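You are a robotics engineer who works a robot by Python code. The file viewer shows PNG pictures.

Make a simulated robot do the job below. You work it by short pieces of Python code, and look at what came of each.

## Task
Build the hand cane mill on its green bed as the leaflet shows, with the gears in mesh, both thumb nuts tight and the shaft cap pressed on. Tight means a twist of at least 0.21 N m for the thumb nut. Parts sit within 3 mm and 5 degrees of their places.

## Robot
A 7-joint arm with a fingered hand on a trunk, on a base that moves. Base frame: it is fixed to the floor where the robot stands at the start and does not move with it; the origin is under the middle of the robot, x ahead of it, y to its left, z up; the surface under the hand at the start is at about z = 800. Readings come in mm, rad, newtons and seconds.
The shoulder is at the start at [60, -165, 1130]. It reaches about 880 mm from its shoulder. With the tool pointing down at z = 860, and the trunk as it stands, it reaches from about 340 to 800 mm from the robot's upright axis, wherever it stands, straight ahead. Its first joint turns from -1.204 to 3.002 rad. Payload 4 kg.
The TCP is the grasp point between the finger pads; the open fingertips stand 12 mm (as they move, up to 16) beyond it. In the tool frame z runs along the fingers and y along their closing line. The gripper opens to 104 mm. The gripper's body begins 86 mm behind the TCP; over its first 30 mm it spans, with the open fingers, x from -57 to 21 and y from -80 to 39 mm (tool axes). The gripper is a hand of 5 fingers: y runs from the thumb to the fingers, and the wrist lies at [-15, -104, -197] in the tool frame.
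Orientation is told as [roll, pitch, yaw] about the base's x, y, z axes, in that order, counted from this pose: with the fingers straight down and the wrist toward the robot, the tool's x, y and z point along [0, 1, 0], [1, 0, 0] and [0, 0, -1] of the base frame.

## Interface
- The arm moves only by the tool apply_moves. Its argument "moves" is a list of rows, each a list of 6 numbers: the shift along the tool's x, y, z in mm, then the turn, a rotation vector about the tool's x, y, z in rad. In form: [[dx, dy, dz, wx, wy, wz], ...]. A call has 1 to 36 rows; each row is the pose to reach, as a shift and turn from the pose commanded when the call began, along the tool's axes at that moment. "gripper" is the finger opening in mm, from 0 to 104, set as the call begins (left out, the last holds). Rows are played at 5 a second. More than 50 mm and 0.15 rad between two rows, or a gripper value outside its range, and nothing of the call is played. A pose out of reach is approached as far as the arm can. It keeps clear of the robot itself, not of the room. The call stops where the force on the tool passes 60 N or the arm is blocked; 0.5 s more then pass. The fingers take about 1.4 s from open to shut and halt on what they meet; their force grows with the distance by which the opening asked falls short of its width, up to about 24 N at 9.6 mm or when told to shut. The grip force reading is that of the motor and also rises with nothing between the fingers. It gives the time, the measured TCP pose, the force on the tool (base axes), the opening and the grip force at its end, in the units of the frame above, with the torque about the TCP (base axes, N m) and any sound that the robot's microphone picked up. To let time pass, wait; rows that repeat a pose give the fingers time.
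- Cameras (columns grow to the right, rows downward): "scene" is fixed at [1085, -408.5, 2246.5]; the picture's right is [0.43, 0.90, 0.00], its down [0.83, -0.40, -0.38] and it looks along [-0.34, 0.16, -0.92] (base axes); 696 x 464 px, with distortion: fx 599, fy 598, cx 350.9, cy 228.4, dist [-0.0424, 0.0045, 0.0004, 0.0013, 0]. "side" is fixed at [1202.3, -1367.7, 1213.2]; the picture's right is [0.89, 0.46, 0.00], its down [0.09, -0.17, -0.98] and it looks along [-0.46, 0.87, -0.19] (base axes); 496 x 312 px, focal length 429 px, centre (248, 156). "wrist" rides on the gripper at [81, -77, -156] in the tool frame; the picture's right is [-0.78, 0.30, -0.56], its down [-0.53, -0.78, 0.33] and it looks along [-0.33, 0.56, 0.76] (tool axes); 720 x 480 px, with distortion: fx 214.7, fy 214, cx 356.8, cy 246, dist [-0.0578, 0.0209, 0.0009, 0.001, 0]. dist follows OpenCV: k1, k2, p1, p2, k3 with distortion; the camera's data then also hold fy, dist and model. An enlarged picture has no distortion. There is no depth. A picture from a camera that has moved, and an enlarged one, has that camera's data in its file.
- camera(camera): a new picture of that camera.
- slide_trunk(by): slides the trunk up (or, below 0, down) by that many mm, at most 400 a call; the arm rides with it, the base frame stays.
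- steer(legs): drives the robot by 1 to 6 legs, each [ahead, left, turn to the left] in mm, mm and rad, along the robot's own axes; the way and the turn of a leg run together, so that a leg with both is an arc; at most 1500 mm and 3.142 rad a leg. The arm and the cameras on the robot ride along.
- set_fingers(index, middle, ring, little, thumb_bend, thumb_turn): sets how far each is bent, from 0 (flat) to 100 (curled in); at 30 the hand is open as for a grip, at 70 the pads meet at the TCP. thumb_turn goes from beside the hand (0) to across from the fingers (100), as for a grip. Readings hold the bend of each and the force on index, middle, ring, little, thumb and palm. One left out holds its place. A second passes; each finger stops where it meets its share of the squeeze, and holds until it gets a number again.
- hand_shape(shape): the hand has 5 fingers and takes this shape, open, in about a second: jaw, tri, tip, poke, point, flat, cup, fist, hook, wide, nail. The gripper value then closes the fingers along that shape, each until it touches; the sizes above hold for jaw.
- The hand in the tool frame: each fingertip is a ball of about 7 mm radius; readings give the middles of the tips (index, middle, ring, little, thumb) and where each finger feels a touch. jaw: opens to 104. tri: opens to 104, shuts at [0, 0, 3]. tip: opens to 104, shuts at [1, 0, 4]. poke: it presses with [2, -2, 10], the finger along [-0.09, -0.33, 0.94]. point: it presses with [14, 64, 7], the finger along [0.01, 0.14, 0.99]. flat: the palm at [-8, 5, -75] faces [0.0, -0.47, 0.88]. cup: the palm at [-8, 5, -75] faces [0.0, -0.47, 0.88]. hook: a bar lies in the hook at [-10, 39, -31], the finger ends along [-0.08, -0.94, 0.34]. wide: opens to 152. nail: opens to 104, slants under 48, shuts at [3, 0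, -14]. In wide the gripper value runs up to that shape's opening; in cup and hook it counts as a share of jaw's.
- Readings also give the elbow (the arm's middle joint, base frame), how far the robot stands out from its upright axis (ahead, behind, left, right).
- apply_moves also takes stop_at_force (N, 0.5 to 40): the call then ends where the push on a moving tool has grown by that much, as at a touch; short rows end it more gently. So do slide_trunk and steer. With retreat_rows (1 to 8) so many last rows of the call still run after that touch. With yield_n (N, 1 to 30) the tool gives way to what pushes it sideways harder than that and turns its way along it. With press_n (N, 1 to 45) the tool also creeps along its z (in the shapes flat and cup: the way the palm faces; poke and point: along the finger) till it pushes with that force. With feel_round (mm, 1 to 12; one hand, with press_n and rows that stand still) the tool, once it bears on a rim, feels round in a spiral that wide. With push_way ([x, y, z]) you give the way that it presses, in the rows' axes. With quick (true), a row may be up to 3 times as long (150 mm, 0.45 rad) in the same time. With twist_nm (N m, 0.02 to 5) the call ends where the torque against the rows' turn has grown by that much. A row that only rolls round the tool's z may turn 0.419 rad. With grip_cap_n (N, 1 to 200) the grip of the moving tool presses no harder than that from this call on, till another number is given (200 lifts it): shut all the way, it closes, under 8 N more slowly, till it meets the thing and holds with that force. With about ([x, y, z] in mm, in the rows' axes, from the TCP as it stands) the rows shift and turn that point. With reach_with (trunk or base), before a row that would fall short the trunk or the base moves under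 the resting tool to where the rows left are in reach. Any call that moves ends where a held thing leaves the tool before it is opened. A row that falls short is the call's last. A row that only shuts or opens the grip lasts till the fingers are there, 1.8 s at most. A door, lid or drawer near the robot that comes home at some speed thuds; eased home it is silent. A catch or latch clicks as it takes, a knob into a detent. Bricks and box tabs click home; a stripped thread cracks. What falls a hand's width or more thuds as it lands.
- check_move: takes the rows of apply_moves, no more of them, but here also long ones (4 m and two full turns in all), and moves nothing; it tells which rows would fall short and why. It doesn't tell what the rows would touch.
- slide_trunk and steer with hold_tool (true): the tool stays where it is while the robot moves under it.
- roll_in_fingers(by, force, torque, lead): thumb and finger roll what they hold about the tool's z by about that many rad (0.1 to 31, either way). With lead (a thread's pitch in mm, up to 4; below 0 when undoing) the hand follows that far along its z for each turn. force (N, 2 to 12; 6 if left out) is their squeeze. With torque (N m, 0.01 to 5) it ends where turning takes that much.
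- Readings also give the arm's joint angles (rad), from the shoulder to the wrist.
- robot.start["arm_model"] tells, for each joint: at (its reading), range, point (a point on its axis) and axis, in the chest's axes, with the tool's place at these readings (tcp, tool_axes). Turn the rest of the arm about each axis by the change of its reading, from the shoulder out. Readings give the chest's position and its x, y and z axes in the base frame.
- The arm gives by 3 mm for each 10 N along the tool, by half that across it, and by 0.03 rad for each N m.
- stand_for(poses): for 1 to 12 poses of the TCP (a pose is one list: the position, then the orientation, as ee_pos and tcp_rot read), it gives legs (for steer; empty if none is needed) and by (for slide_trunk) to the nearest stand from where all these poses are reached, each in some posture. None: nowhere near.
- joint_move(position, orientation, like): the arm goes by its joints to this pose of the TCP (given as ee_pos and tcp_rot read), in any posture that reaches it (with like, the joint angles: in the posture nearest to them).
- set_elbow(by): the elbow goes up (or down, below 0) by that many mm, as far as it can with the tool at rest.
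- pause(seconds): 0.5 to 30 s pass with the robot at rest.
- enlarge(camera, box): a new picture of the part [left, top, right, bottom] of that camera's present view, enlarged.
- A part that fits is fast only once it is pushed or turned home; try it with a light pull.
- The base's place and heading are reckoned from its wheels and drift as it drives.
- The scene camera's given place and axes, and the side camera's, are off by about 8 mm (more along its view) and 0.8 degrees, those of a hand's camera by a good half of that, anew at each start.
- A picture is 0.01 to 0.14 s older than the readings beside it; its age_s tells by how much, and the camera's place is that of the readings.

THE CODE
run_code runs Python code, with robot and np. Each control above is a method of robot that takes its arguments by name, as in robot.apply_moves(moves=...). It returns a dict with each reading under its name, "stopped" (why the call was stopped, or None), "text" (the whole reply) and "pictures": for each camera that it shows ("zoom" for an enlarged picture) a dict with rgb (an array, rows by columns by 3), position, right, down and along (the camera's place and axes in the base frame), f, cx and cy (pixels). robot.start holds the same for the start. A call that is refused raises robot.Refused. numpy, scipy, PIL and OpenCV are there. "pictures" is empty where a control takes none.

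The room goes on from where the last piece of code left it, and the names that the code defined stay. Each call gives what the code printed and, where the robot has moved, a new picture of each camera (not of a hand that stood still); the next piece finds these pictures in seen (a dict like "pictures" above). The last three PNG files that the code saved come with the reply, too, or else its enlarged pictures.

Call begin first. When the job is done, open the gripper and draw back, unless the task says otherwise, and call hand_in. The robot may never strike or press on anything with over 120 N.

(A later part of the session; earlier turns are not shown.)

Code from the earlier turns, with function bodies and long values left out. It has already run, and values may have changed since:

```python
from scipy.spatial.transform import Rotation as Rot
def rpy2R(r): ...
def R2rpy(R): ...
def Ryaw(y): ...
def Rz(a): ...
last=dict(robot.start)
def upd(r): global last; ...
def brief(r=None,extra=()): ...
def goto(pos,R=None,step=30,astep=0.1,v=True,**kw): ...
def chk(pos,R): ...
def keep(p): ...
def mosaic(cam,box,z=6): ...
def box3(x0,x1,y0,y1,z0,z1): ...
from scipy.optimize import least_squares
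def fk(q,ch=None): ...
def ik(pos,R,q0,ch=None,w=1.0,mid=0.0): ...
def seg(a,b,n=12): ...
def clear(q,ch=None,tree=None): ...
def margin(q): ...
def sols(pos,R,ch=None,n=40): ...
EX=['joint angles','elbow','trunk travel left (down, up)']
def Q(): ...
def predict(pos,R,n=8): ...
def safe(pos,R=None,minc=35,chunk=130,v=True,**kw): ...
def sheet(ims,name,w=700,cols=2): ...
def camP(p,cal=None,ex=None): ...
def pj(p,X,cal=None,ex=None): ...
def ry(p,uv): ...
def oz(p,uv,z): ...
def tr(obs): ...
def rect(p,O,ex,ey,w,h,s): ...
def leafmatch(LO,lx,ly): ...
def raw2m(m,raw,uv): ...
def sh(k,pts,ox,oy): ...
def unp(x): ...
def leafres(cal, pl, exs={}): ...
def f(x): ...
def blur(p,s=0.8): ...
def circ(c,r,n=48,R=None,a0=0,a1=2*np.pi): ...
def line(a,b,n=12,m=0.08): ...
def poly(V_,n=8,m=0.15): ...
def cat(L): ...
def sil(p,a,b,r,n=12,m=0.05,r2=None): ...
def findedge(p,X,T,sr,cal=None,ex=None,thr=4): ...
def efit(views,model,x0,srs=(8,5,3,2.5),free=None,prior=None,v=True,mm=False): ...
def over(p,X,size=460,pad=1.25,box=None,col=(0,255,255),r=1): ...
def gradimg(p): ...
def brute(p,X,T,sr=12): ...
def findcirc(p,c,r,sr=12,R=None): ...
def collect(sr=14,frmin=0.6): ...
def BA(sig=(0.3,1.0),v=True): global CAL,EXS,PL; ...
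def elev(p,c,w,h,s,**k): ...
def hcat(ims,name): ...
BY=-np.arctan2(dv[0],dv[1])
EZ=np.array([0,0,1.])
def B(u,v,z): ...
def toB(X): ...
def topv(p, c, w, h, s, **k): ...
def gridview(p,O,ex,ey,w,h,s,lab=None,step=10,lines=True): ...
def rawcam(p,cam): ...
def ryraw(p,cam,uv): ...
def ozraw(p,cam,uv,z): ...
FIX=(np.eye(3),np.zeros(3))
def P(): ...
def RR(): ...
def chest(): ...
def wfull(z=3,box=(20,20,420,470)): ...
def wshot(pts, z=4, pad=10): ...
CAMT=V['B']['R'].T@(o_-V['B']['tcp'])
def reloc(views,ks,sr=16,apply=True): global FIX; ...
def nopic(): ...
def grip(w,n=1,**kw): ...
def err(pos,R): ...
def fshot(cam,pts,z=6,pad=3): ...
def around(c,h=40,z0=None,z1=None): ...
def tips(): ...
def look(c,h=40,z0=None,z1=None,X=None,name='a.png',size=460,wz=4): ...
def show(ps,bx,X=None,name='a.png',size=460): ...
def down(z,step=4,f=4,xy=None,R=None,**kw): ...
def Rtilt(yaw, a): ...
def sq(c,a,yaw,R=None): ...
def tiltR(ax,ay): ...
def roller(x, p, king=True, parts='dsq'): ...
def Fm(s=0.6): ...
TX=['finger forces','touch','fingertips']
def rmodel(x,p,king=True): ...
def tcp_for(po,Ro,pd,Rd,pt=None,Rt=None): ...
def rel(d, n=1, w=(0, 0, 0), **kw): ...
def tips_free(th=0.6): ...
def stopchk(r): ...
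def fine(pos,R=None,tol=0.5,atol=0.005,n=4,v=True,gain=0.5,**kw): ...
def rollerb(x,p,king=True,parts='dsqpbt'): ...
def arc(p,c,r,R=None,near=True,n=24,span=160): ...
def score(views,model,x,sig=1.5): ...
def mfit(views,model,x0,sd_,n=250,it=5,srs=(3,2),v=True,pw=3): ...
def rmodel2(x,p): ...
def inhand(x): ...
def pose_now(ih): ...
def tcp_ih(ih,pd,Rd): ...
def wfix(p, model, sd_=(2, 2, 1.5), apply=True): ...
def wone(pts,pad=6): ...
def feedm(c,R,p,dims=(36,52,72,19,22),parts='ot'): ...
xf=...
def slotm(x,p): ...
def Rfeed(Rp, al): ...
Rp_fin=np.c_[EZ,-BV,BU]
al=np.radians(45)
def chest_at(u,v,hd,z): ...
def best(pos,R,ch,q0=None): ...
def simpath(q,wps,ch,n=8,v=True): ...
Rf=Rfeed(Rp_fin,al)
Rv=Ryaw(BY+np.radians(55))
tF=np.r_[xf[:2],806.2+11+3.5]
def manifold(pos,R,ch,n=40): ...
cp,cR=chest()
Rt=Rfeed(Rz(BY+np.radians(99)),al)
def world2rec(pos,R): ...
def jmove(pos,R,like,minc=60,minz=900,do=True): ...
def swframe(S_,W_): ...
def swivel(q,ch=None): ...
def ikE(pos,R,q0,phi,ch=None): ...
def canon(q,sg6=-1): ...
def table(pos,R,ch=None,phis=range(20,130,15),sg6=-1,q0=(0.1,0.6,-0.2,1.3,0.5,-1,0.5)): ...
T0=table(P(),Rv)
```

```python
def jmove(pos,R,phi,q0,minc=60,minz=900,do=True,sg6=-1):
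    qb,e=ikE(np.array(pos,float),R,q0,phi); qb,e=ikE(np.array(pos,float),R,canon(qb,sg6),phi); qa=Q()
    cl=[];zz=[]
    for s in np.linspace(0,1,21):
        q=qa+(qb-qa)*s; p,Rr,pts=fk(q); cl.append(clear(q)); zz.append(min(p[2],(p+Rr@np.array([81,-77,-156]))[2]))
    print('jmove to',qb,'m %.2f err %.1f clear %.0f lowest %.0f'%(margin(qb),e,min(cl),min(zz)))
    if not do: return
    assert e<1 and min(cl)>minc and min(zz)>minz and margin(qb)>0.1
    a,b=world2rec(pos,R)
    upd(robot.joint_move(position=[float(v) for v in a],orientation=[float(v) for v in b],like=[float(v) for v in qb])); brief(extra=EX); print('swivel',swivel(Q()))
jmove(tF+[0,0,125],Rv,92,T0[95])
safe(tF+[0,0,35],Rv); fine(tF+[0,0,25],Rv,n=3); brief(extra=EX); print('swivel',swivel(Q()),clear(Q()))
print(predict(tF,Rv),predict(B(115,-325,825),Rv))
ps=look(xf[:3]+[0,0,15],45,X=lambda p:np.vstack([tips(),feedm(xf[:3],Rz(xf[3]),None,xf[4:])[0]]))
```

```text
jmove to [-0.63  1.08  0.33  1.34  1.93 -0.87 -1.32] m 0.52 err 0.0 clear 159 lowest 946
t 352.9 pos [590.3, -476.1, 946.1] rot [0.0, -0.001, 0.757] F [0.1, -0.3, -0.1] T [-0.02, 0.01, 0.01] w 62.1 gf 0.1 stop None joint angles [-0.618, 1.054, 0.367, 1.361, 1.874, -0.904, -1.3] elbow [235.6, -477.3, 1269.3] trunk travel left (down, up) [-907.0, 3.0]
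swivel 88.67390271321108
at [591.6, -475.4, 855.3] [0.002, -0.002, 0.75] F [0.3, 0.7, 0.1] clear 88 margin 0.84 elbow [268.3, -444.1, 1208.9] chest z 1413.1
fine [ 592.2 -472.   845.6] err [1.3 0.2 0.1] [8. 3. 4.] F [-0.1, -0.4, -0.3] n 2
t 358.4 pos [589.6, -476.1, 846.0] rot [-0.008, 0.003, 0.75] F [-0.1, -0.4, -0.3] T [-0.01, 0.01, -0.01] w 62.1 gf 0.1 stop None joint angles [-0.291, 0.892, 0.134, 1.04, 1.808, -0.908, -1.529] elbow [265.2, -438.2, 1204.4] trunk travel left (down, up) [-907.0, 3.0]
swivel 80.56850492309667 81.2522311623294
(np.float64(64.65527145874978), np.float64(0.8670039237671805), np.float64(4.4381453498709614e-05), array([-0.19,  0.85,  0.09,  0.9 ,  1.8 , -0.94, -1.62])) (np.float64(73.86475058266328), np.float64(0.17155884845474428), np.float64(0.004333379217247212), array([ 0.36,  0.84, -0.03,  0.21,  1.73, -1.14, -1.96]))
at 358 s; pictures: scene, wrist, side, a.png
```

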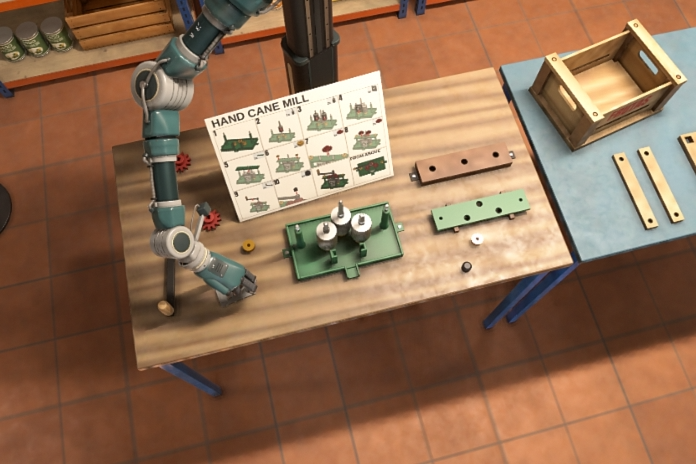

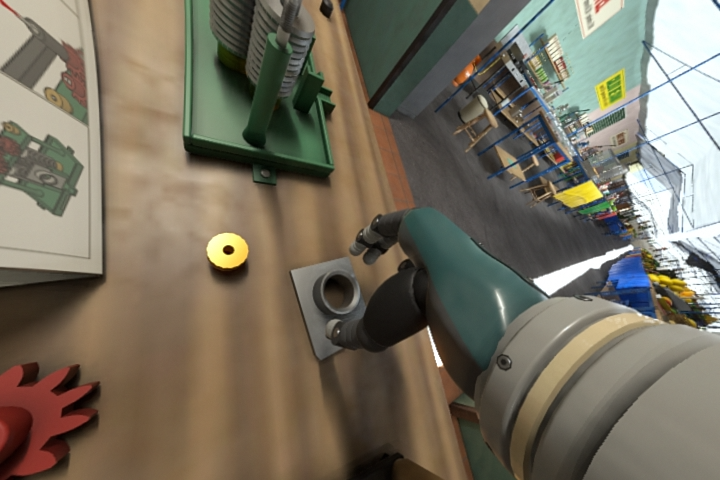

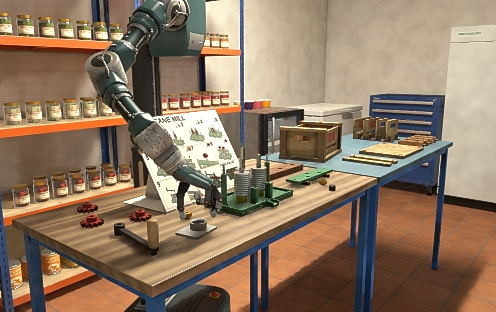

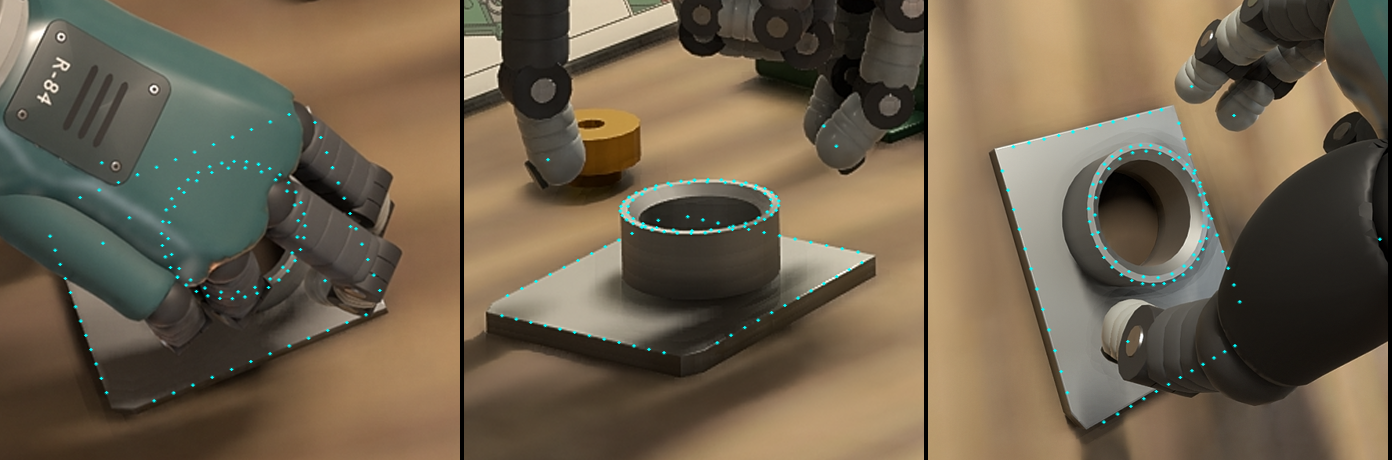

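```python
stopchk(goto(tF,Rv,step=4,stop_at_force=3)); fine(tF,Rv,n=2)
r=grip(48,1); r=grip(25,3,grip_cap_n=14); brief(extra=TX)
assert min(last['finger forces'][0],last['finger forces'][1])>3
pg,Rg_=P(),RR()
rel([0,0,12],4); print(Fm(),last['ft_torque'])
pt,Rt2=tcp_for(xf[:3],Rz(xf[3]),B(112,-324,806.2),Rz(BY+np.pi/2),pg,Rg_)
print(predict(pt,Rt2))
stopchk(goto(pt+[0,0,12],Rt2,step=10,astep=0.04,stop_at_force=5))
r=goto(pt-[0,0,3],Rt2,step=2,stop_at_force=3.5); print(Fm(),P()-pt)
grip(44,2); grip(60,2); brief(extra=['finger forces'])
assert tips_free()
stopchk(rel([0,0,90],9))
bx=around(B(112,-334,812),55,795,830)
ps=[fshot('scene',bx),fshot('side',bx),wone(bx)]
FD=xf[4:].copy()
xf2=mfit(ps[1:],lambda x,p:feedm(x[:3],Rz(x[3]),p,FD),[*B(112,-324,806.2),BY+np.pi/2],[2,2,0,0.04]); print(toB(xf2[:3]),np.degrees(xf2[3]-BY))
show(ps,bx,feedm(xf2[:3],Rz(xf2[3]),None,FD)[0])
```

```text
t 360.8 pos [590.6, -475.4, 819.6] rot [0.006, -0.001, 0.751] F [0.6, 0.2, -0.2] T [0.01, 0.0, 0.0] w 62.1 gf 0.1 stop None
fine [ 595.2 -472.4  820.4] err [-1.7  0.6  0.3] [-5.  1. -5.] F [0.5, -0.5, -0.3] n 1
t 364.8 pos [592.8, -476.5, 820.5] rot [0.003, -0.004, 0.759] F [-0.1, 0.7, -1.3] T [-0.01, 0.0, -0.01] w 36.7 gf 13.8 stop None finger forces [6.3, 6.2, 0.0, 0.0, 12.9, 0.0] touch [[7.1, 20.6, 3.7], [-6.6, 20.9, 4.1], None, None, [0.2, -19.7, 2.9]] fingertips [[9.0, 24.8, 3.4], [-8.8, 26.0, 4.2], [-25.3, -6.8, -63.4], [-36.4, -7.2, -68.2], [-0.3, -25.3, 2.8]]
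[ 0.23 -0.24 -1.37] [0.01, -0.01, -0.01]
(np.float64(65.11270030456078), np.float64(0.45938236296212703), np.float64(0.00031390426725089583), array([ 0.12,  0.84,  0.06,  0.49,  1.78, -1.  , -1.71]))
t 370.3 pos [628.0, -529.2, 831.5] rot [0.0, 0.0, 0.592] F [0.2, 0.8, -1.2] T [0.02, 0.0, -0.01] w 36.0 gf 14.2 stop None
t 373.0 pos [629.6, -527.6, 821.4] rot [0.0, -0.002, 0.592] F [0.3, 0.9, -0.3] T [0.03, -0.07, -0.01] w 36.0 gf 14.6 stop stopped in row 11: the force on the tool changed by as much as was asked; the commanded pose now lies on the row's line, as far along as the tool got
[ 0.25  0.63 -0.03] [ 0.68 -0.03  0.91]
t 376.0 pos [629.5, -527.8, 821.4] rot [0.0, 0.0, 0.592] F [0.1, 0.8, 0.6] T [0.01, 0.01, 0.03] w 59.0 gf 0.0 stop None finger forces [0.1, 0.2, 0.1, 0.0, 0.0, 0.0]
fit [632.336, -520.279, 806.2, 1.342] ['61/108:0.90', '104/108:0.15']
[ 113.98 -321.2   806.2 ] 88.48704556896467
at 379 s; pictures: scene, wrist, side, a.png
```

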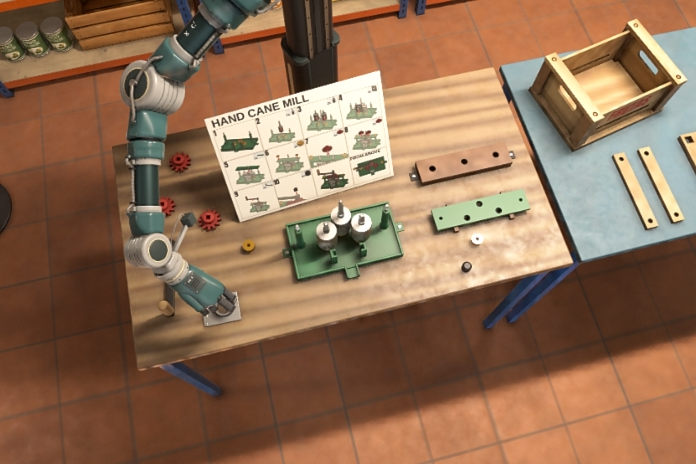

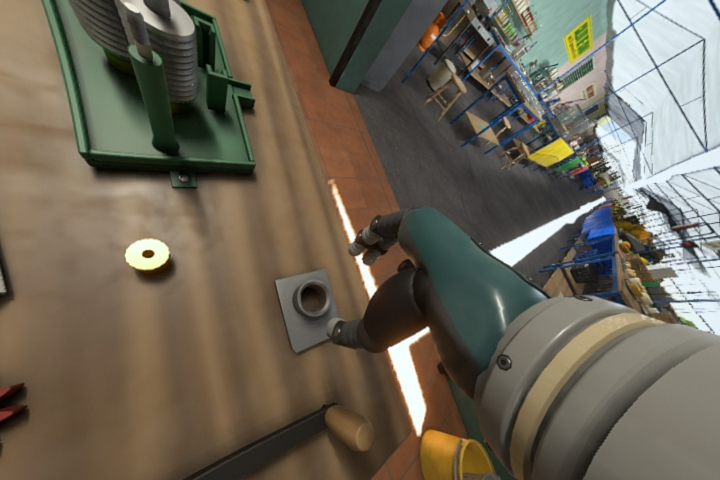

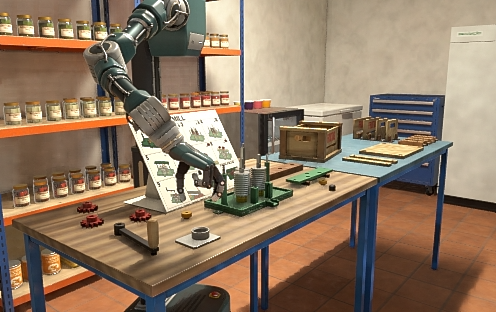

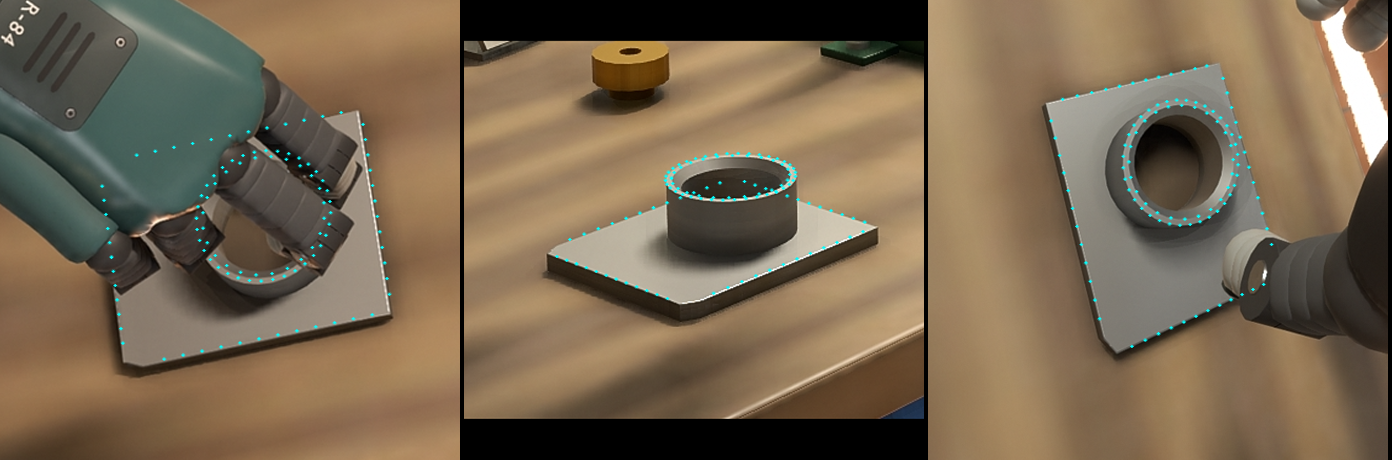

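```python
upd(robot.hand_shape(shape='tip')); grip(64)
Rp0=Rz(xf2[3]); Rt=Rfeed(Rp0,al)
cP=xf2[:3]+[0,0,10.8]; tP=cP-Rt@np.array([0,0,3.5])
safe(tP+[0,0,125],RR()); print(predict(tP+[0,0,125],Rt))
safe(tP+[0,0,125],Rt,chunk=100); brief(extra=EX); print(swivel(Q()))
if swivel(Q())<100: upd(robot.set_elbow(by=35)); brief(extra=EX); print(swivel(Q()))
print(predict(tP,Rt))
safe(tP+[0,0,40],Rt,step=10); fine(tP+[0,0,30],Rt,n=3)
bx=np.array(box3(540,680,-560,-270,800,1000)); ps=[fshot('scene',bx,3),fshot('side',bx,3),wone(around(cP,50))]
xf3=mfit(ps[2:],lambda x,p:feedm(x[:3],Rz(x[3]),p,FD),xf2,[2,2,1,0.02]); print(xf3-xf2)
hcat([over(ps[0],tips(),460,1,box=bx),over(ps[1],tips(),460,1,box=bx),over(ps[2],np.vstack([tips(),feedm(xf3[:3],Rz(xf3[3]),None,FD)[0]]),460,1,box=around(cP,45))],'a.png')
```

```text
at [629.5, -520.7, 944.7] [0.0, 0.0, 0.592] F [0.3, -0.2, -0.3] clear 144 margin 0.76 elbow [274.5, -472.6, 1256.2] chest z 1412.5
(np.float64(1.923281473751807), np.float64(0.5429562243495679), np.float64(0.000878993536950628), array([-0.26,  0.54,  0.29,  1.65, -0.32, -1.06,  0.21]))
t 384.6 pos [629.4, -522.2, 945.7] rot [-0.413, 0.077, 0.15] F [-0.1, 0.4, 0.2] T [0.02, -0.02, 0.0] w 62.7 gf 0.0 stop None joint angles [-0.597, 0.99, 0.302, 1.616, 0.595, -0.674, 0.035] elbow [229.4, -466.5, 1248.1] trunk travel left (down, up) [-908.0, 2.0]
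Traceback (most recent call last):
  File "code62", line 6, in <module>
    safe(tP+[0,0,125],Rt,chunk=100); brief(extra=EX); print(swivel(Q()))
    ~~~~^^^^^^^^^^^^^^^^^^^^^^^^^^^
  File "code13", line 19, in safe
    if c<minc or e>3: brief(extra=EX); raise RuntimeError(f'unsafe: clear {c:.0f} margin {m:.2f} err {e:.1f}')
                                       ^^^^^^^^^^^^^^^^^^^^^^^^^^^^^^^^^^^^^^^^^^^^^^^^^^^^^^^^^^^^^^^^^^^^^^^
RuntimeError: unsafe: clear 25 margin 0.64 err 0.0
at 385 s; pictures: scene, wrist, side
```

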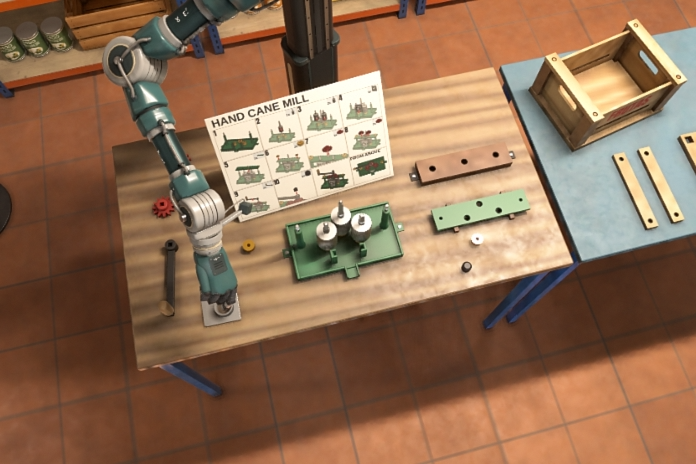

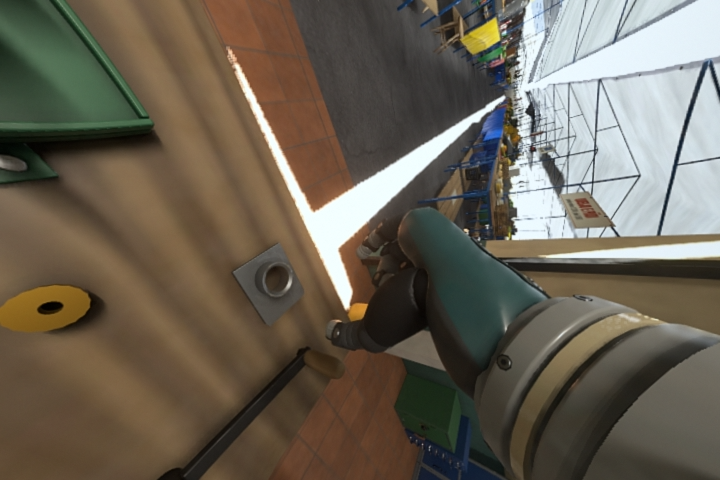

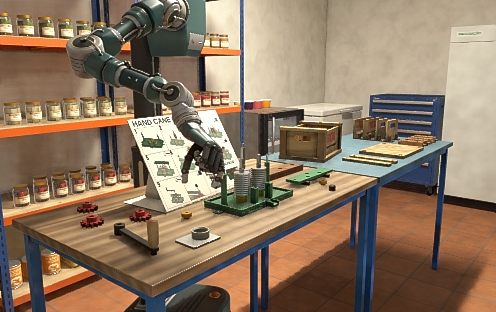

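```python
def keep_elbow(phi,v=False):
    s=swivel(Q())
    if abs(s-phi)<6: return
    p,R,pts=fk(Q()); q2,e=ikE(p,R,Q(),phi)
    if e<1 and margin(q2)>0.2 and abs(q2[1]-1.57)>0.2:
        dz=fk(q2)[2][3][2]-pts[3][2]; upd(robot.set_elbow(by=float(dz)))
        if v: print('elbow',round(s),'->',round(swivel(Q())))
def safe2(pos,R,phi=100,dstep=70,ang=0.25,minc=35,v=True,**kw):
    pos=np.array(pos,float)
    for it in range(30):
        keep_elbow(phi)
        p0,Rc=P(),RR(); w=Rot.from_matrix(Rc.T@R).as_rotvec()
        s=min(1,dstep/max(1e-6,np.linalg.norm(pos-p0)),ang/max(1e-6,np.linalg.norm(w)))
        if s>0.85: s=1
        pp=p0+(pos-p0)*s; Rp=Rc@Rot.from_rotvec(w*s).as_matrix()
        c,m,e,q=predict(pp,Rp,3)
        if c<minc or e>3: brief(extra=EX); raise RuntimeError(f'unsafe: clear {c:.0f} margin {m:.2f} err {e:.1f}')
        stopchk(goto(pp,Rp,v=False,**kw))
        if s==1: break
    if v: print('at',P().round(1),R2rpy(RR()),'q',Q(),'F',last['force'],'clear %.0f margin %.2f sw %.0f'%(clear(Q()),margin(Q()),swivel(Q())),'chest z',last['chest position'][2])
safe2(tP+[0,0,125],Rt,100)
safe2(tP+[0,0,40],Rt,112,dstep=45,step=10); keep_elbow(112,True); fine(tP+[0,0,30],Rt,n=3)
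bx=np.array(box3(540,680,-560,-270,800,1000)); ps=[fshot('scene',bx,3),fshot('side',bx,3),wone(around(cP,50))]
xf3=mfit(ps[2:],lambda x,p:feedm(x[:3],Rz(x[3]),p,FD),xf2,[2,2,1,0.02]); print(xf3-xf2)
hcat([over(ps[0],tips(),460,1,box=bx),over(ps[1],tips(),460,1,box=bx),over(ps[2],np.vstack([tips(),feedm(xf3[:3],Rz(xf3[3]),None,FD)[0]]),460,1,box=around(cP,45))],'a.png')
```

```text
at [ 634.6 -517.4  943.5] [-0.79 -0.   -0.22] q [-0.29  1.02 -0.18  1.65 -0.12 -1.18  0.77] F [0.8, -1.1, -0.5] clear 99 margin 0.83 sw 86 chest z 1411.5
at [ 632.5 -515.8  859.1] [-0.79  0.   -0.22] q [ 0.14  1.09 -0.93  1.36 -0.1  -1.08  1.18] F [0.5, 0.1, 0.5] clear 116 margin 0.93 sw 108 chest z 1412.6
fine [ 633.1 -519.3  851. ] err [-0.2  1.5 -1.5] [3. 3. 3.] F [0.4, 0.0, 0.2] n 2
fit [632.784, -519.799, 806.622, 1.345] ['89/108:0.16']
[0.45 0.48 0.42 0.  ]
at 397 s; pictures: scene, wrist, side, a.png
```

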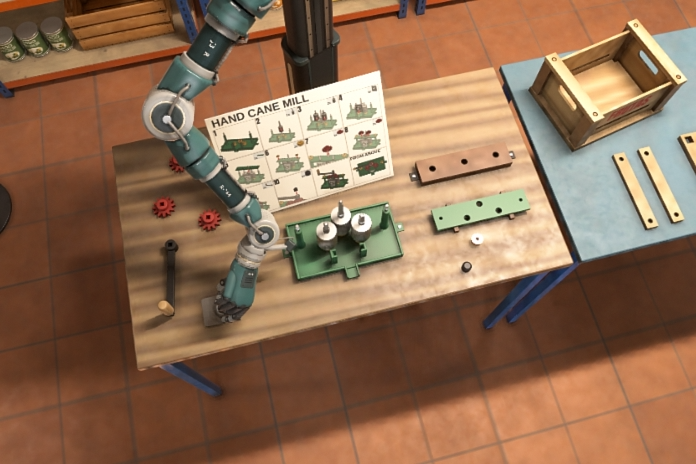

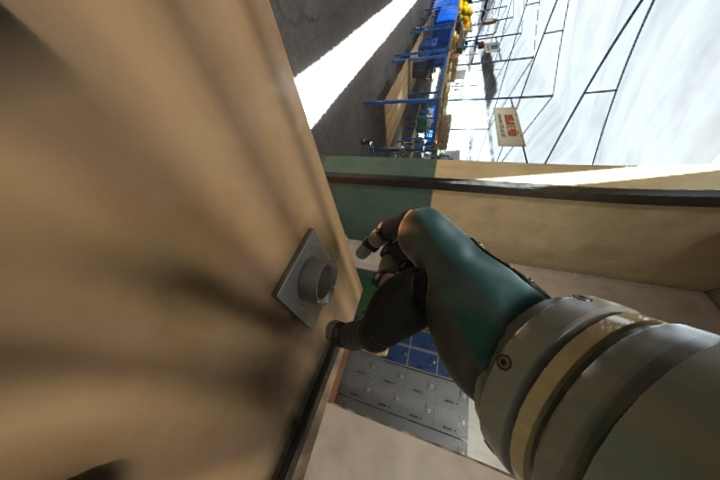

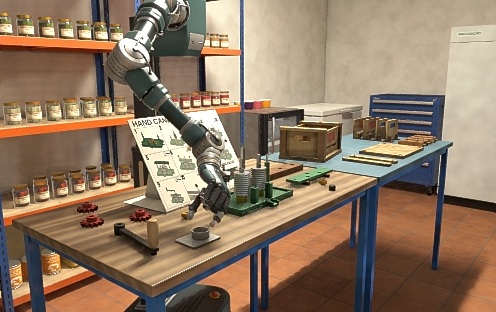

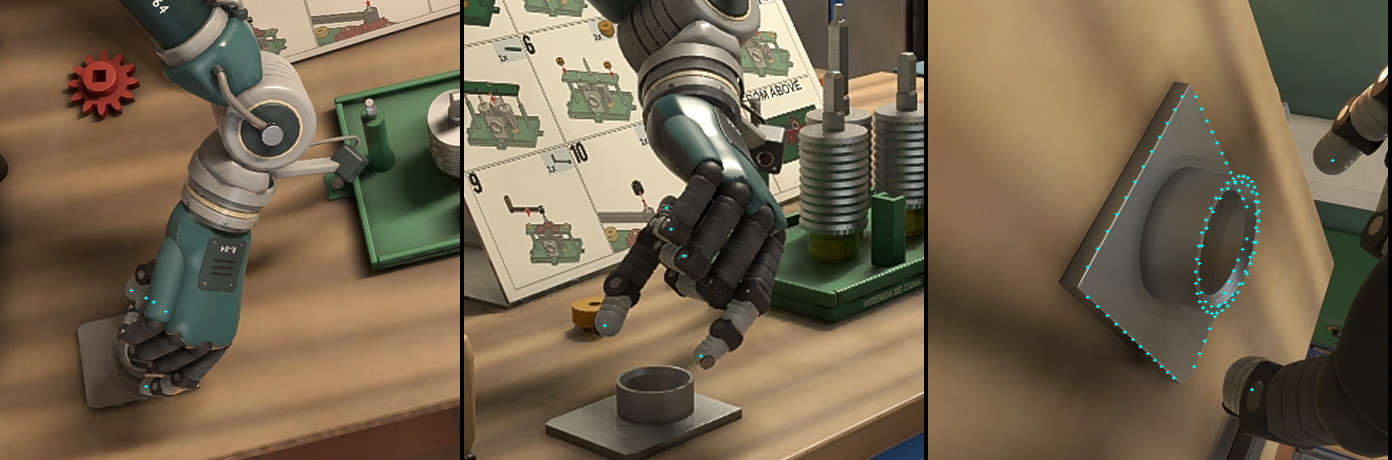

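```python
print('camera',toB(P()+RR()@CAMT))
cP=xf3[:3]+[0,0,10.4]; tP=cP-Rt@np.array([0,0,3.5])
stopchk(goto(tP,Rt,step=3,stop_at_force=2.5)); fine(tP,Rt,n=3); print(Fm(),tips()[[0,4]].mean(0)-cP)
r=grip(50,1); r=grip(22,3,grip_cap_n=16); brief(extra=TX)
ps=look(cP,50,X=lambda p:np.vstack([tips(),feedm(xf3[:3],Rz(xf3[3]),None,FD)[0]]))
```

```text
camera [  42.85 -145.25  905.31]
t 399.9 pos [631.7, -522.2, 818.7] rot [-0.785, 0.003, -0.233] F [0.7, 0.6, 0.4] T [0.01, -0.01, -0.01] w 62.7 gf 0.1 stop None
fine [ 633.3 -515.7  821.6] err [ 0.1 -1.7 -2.1] [-1. -1. -2.] F [-0.4, -0.3, 0.4] n 2
[-0.27 -0.17 -0.33] [-0.58  1.78  1.76]
t 405.0 pos [630.4, -520.1, 821.6] rot [-0.784, 0.003, -0.229] F [-0.1, -0.3, -0.1] T [0.04, 0.01, 0.01] w 36.8 gf 16.0 stop None finger forces [14.2, 0.0, 0.0, 0.0, 14.4, 0.0] touch [[-0.8, 19.9, 3.2], None, None, None, [-0.7, -22.3, 3.9]] fingertips [[0.2, 24.4, 3.7], [-9.5, -4.9, -56.3], [-24.8, -5.8, -63.9], [-36.0, -6.7, -69.2], [0.4, -27.6, 3.1]]
at 405 s; pictures: scene, wrist, side, a.png
```

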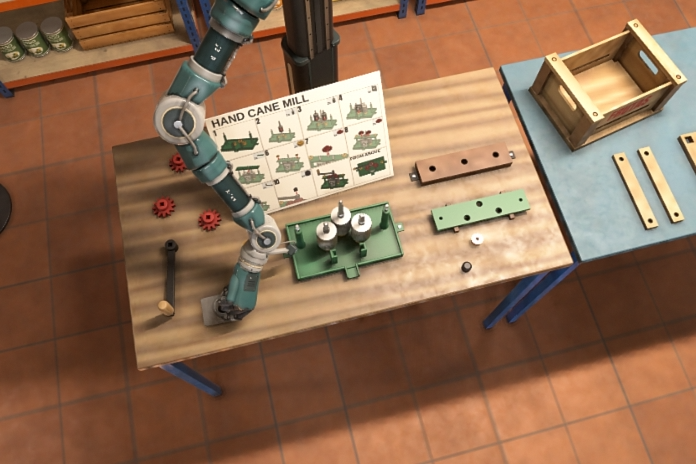

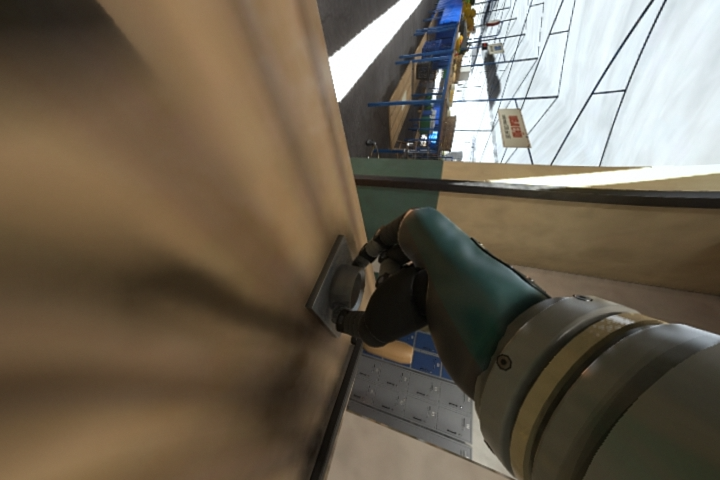

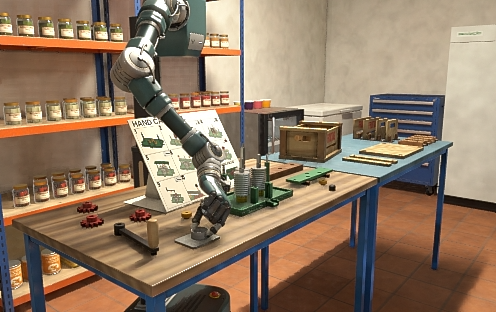

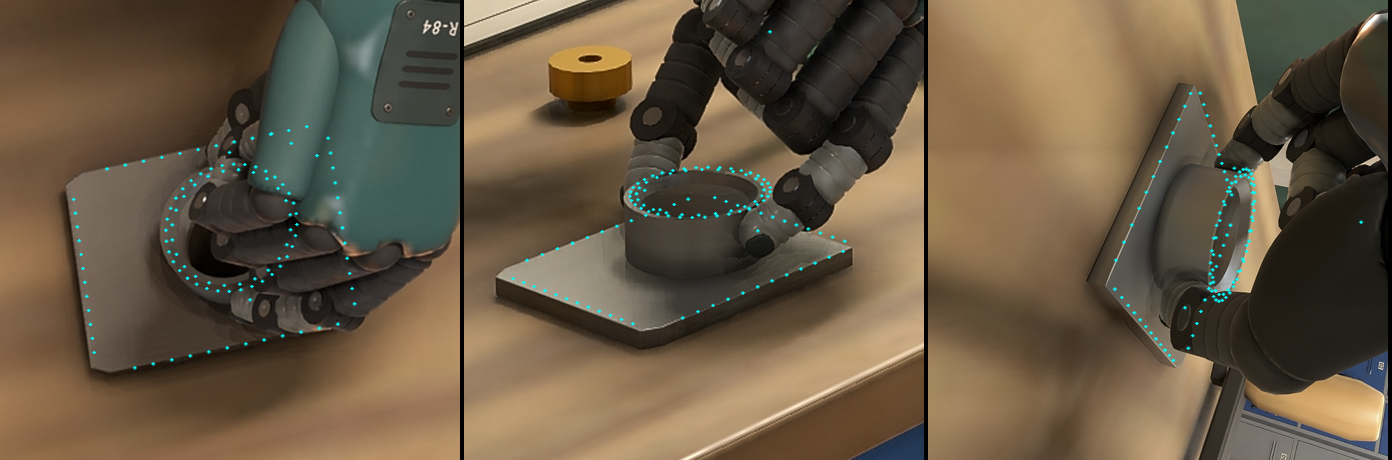

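```python
def feed6(x,p,Rn,parts='ot'):
    R=Rot.from_rotvec(x[3:6]).as_matrix()@Rn; return feedm(x[:3],R,p,FD,parts)
xa=mfit(ps[:2],lambda x,p:feed6(x,p,Rp0),np.r_[xf2[:3],0,0,0],[2,2,0.3,0.005,0.005,0.03])
rel([0,0,20],8); print(Fm(1.5),last['finger forces'])
bx=around(cP+[0,0,20],50); ps=[fshot('scene',bx),fshot('side',bx),wone(bx)]
xb=mfit(ps,lambda x,p:feed6(x,p,Rp0),xa+[0,0,20,0,0,0],[1.5,1.5,2,0.05,0.03,0.02])
show(ps,bx,lambda p:feed6(xb,p,Rp0)[0])
```

```text
fit [631.506, -521.515, 806.198, 0.0, 0.004, 0.013] ['63/108:0.28', '91/108:0.20']
[-0.04  0.04 -1.3 ] [14.2, 0.1, 0.0, 0.1, 14.4, 0.0]
fit [630.859, -518.835, 825.673, 0.061, -0.018, 0.004] ['17/108:1.10', '84/108:0.25', '63/108:0.60']
at 409 s; pictures: scene, wrist, side, a.png
```

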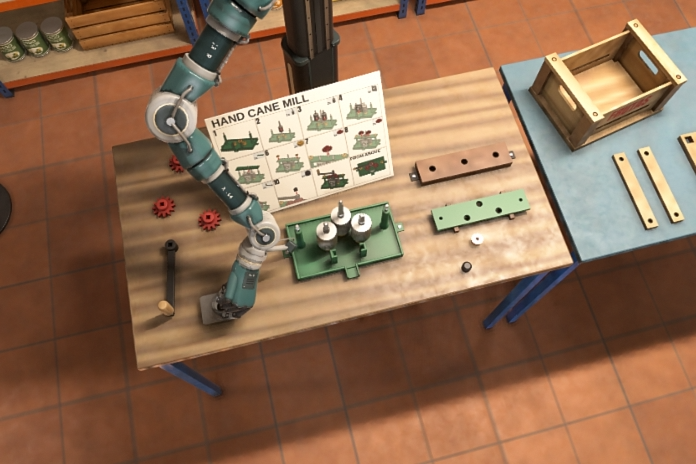

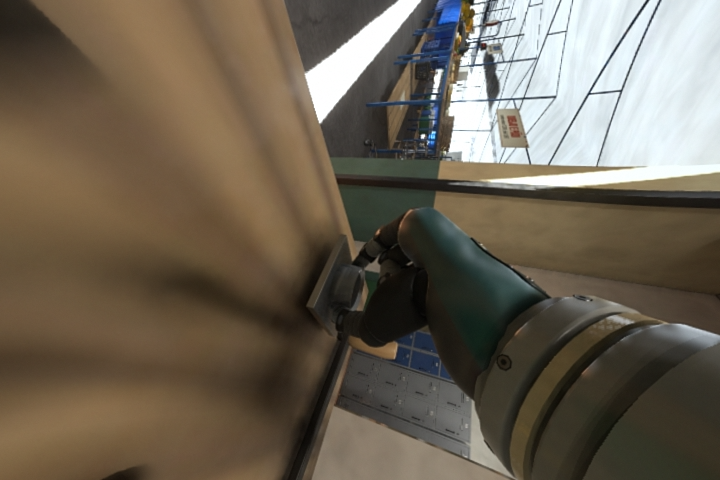

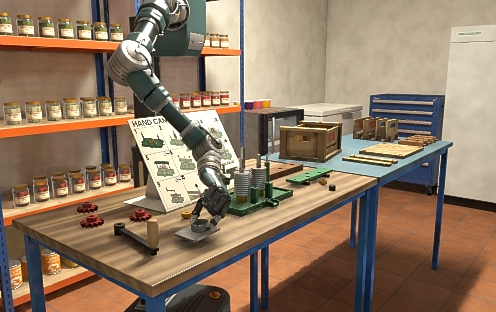

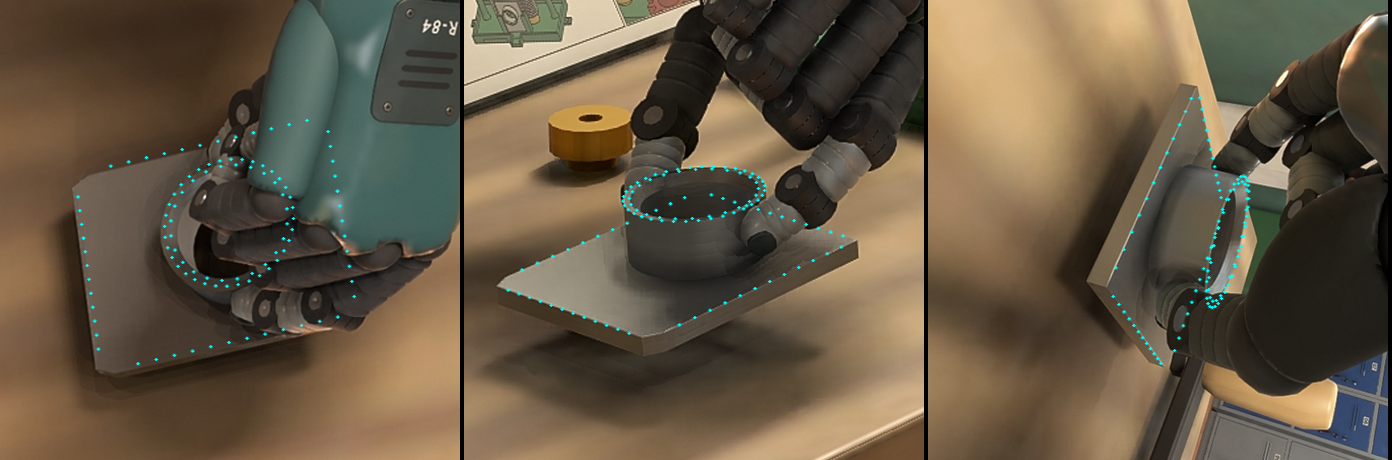

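```python
print(Fm(4))
ps=[fshot('scene',bx),fshot('side',bx),wone(bx)]
xc=mfit(ps[1:],lambda x,p:feed6(x,p,Rp0),xb,[1,1,1,0.06,0.02,0.02])
show(ps,bx,lambda p:feed6(xc,p,Rp0)[0])
```

```text
[ 0.   -0.08 -1.08]
fit [630.953, -518.763, 825.674, 0.062, -0.018, 0.004] ['84/108:0.25', '65/108:0.54']
at 413 s; pictures: scene, wrist, side, a.png
```

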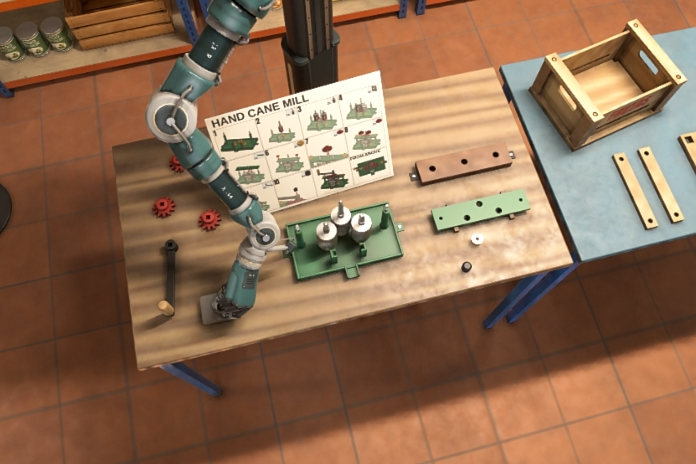

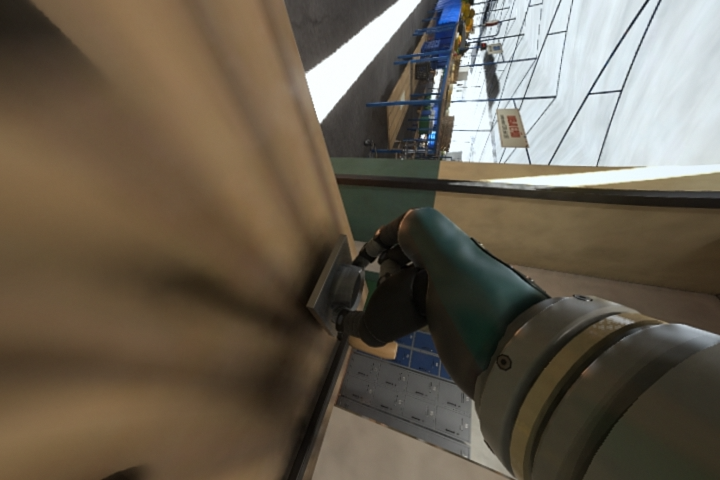

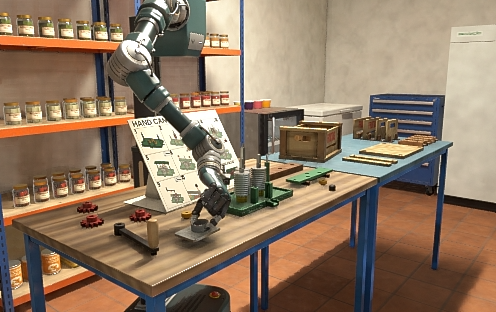

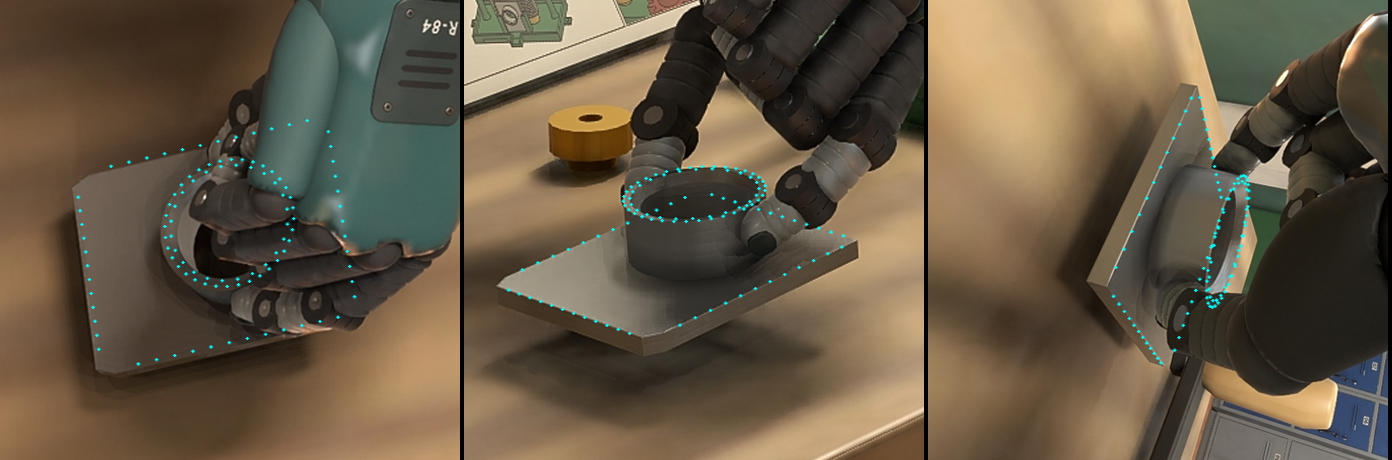

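```python
def ih6(c,Ro): return RR().T@(np.array(c)-P()),RR().T@Ro
ihF=ih6(xc[:3],Rot.from_rotvec(xc[3:6]).as_matrix()@Rp0)
grip(20,2,grip_cap_n=20)
safe2(P()+[0,0,150],RR(),100,step=12)
Rmid=RR()@Rot.from_rotvec(0.55*Rot.from_matrix(RR().T@Rf).as_rotvec()).as_matrix()
ch=chest(); q=Q()
for pos,R,z in [(B(120,-170,990),Rmid,1412),(B(110,-20,990),Rf,1412),(B(110,-20,990),Rf,1360),(B(110,0,940),Rf,1360),(B(72,0,880),Rf,1360)]:
    c2=(np.r_[ch[0][:2],z],ch[1]); q,e=ikE(pos,R,q,98,c2); print(q,round(e,1),'m %.2f cl %.0f'%(margin(q),clear(q,c2)))
safe2(B(120,-170,990),Rmid,100,step=15,astep=0.06)
print(last['finger forces'],last['width']); nopic()
```

```text
at [ 634.6 -516.7  991. ] [-0.78  0.   -0.23] q [-0.06  1.38 -0.63  1.77  0.12 -1.23  1.07] F [0.2, -0.1, -1.8] clear 185 margin 0.74 sw 110 chest z 1412.5
[-2.73  1.81  2.35  1.46  1.61 -0.95 -0.47] 0.0 m -1.58 cl 225
[-2.12  2.5   1.7   0.35  2.33 -1.77 -1.33] 0.0 m -0.97 cl 220
[-2.05  2.33  1.67  0.68  2.38 -1.71 -1.16] 0.0 m -0.90 cl 188
[-2.11  2.5   1.68  0.42  2.36 -1.73 -1.28] 0.0 m -0.96 cl 174
[-2.24  2.5   1.74  0.48  2.33 -1.62 -1.32] 0.0 m -1.09 cl 153
at [ 669.6 -373.5  989.4] [0.1  0.34 0.66] q [ 0.11  1.2  -0.3   1.48  1.42 -1.12 -0.46] F [0.4, -0.2, -1.8] clear 179 margin 0.88 sw 83 chest z 1413.1
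[18.8, 0.1, 0.0, 0.0, 18.7, 0.0] 33.1
at 430 s; pictures: scene, wrist, side, z.png
```

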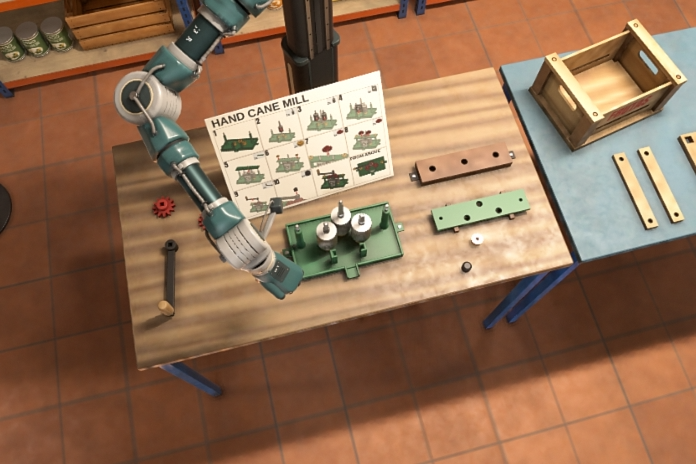

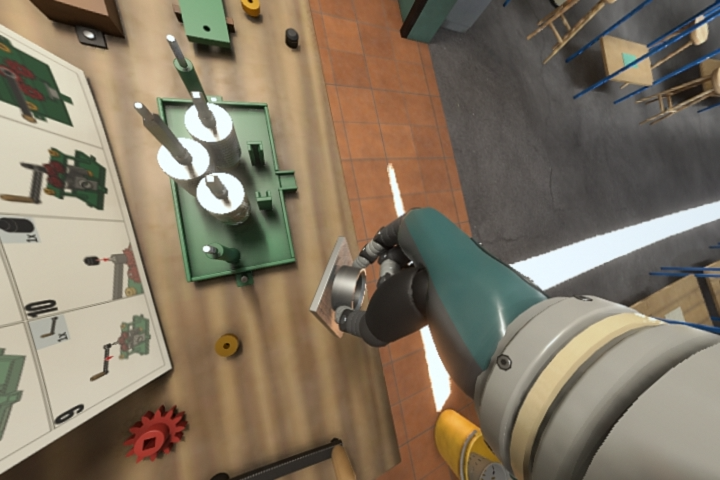

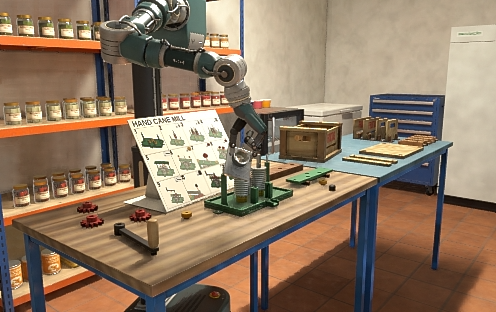

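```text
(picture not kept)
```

```python
r=upd(robot.slide_trunk(by=-70,hold_tool=True)); brief(extra=EX); print(swivel(Q()))
pt,Rt3=tcp_ih(ihF,B(80,0,965),Rp_fin); print(toB(pt),R2rpy(Rt3),R2rpy(Rf))
safe2(pt,Rt3,92,step=15,astep=0.06)
print(Fm(),last['finger forces'])
def pose6(ih,Rn): return np.r_[P()+RR()@ih[0],Rot.from_matrix(RR()@ih[1]@Rn.T).as_rotvec()]
def feedv(x,p):
    R=Rot.from_rotvec(x[3:6]).as_matrix()@Rp_fin; c=np.array(x[:3]); top,bot,wd,tl,rt=FD; f=lambda h,w,n=0:c+R@np.array([h,w,n]); L=[]
    if p['cam']=='side':
        L=[line(f(top,wd/2),f(-bot+6,wd/2),12),line(f(top,wd/2,-6),f(-bot+6,wd/2,-6),12),line(f(0,-wd/2),f(-bot+6,-wd/2),10),line(f(-bot,-wd/2+3),f(-bot,wd/2-3),12),circ(f(0,0,tl),rt,30,R),circ(f(0,0,tl),rt-2,20,R)]
    elif p['cam']=='wrist':
        L=[line(f(top,-wd/2),f(top,wd/2),12),line(f(top,-wd/2,-6),f(top,wd/2,-6),12),line(f(top,wd/2),f(-bot+6,wd/2),12),line(f(top,wd/2,-6),f(-bot+6,wd/2,-6),12),line(f(top,-wd/2),f(5,-wd/2),5),circ(f(0,0,tl),rt,20,R,-1.2,1.2)]
    else:
        L=[line(f(top,-wd/2,-6),f(top,wd/2,-6),12),line(f(top,-wd/2),f(top,wd/2),12)]
    return cat(L)
bx=around(P(),55,P()[2]-70,P()[2]+45); ps=[fshot('scene',bx),fshot('side',bx),wone(bx)]
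x0=pose6(ihF,Rp_fin); print(x0)
xd=mfit(ps[1:],feedv,x0,[2,2,2,0.04,0.1,0.04],n=400,it=6)
show(ps,bx,lambda p:feedv(xd,p)[0])
```

```text
t 432.1 pos [666.0, -378.6, 993.1] rot [0.093, 0.341, 0.66] F [0.4, 0.2, -1.8] T [-0.02, 0.03, -0.02] w 33.0 gf 19.9 stop None joint angles [0.096, 1.325, -0.232, 1.592, 1.515, -1.196, -0.393] elbow [345.8, -486.8, 1258.3] trunk travel left (down, up) [-838.0, 72.0]
85.49274035229388
[ 95.05   2.74 968.28] [0.72 0.   1.37] [0.79 0.   1.37]
at [ 679.8 -198.2  968.1] [0.72 0.01 1.37] q [ 0.97  0.89 -1.24  0.95  2.22 -1.59 -1.03] F [0.5, 0.1, -1.8] clear 161 margin 0.42 sw 88 chest z 1342.0
[-0.04  0.19 -1.26] [17.6, 0.0, 0.0, 0.1, 17.7, 0.1]
[ 664.03 -197.97  964.68   -0.     -0.     -0.  ]
fit [666.651, -196.186, 959.118, -0.021, -0.098, 0.0] ['73/96:0.26', '55/73:0.25']
at 443 s; pictures: scene, wrist, side, a.png
```

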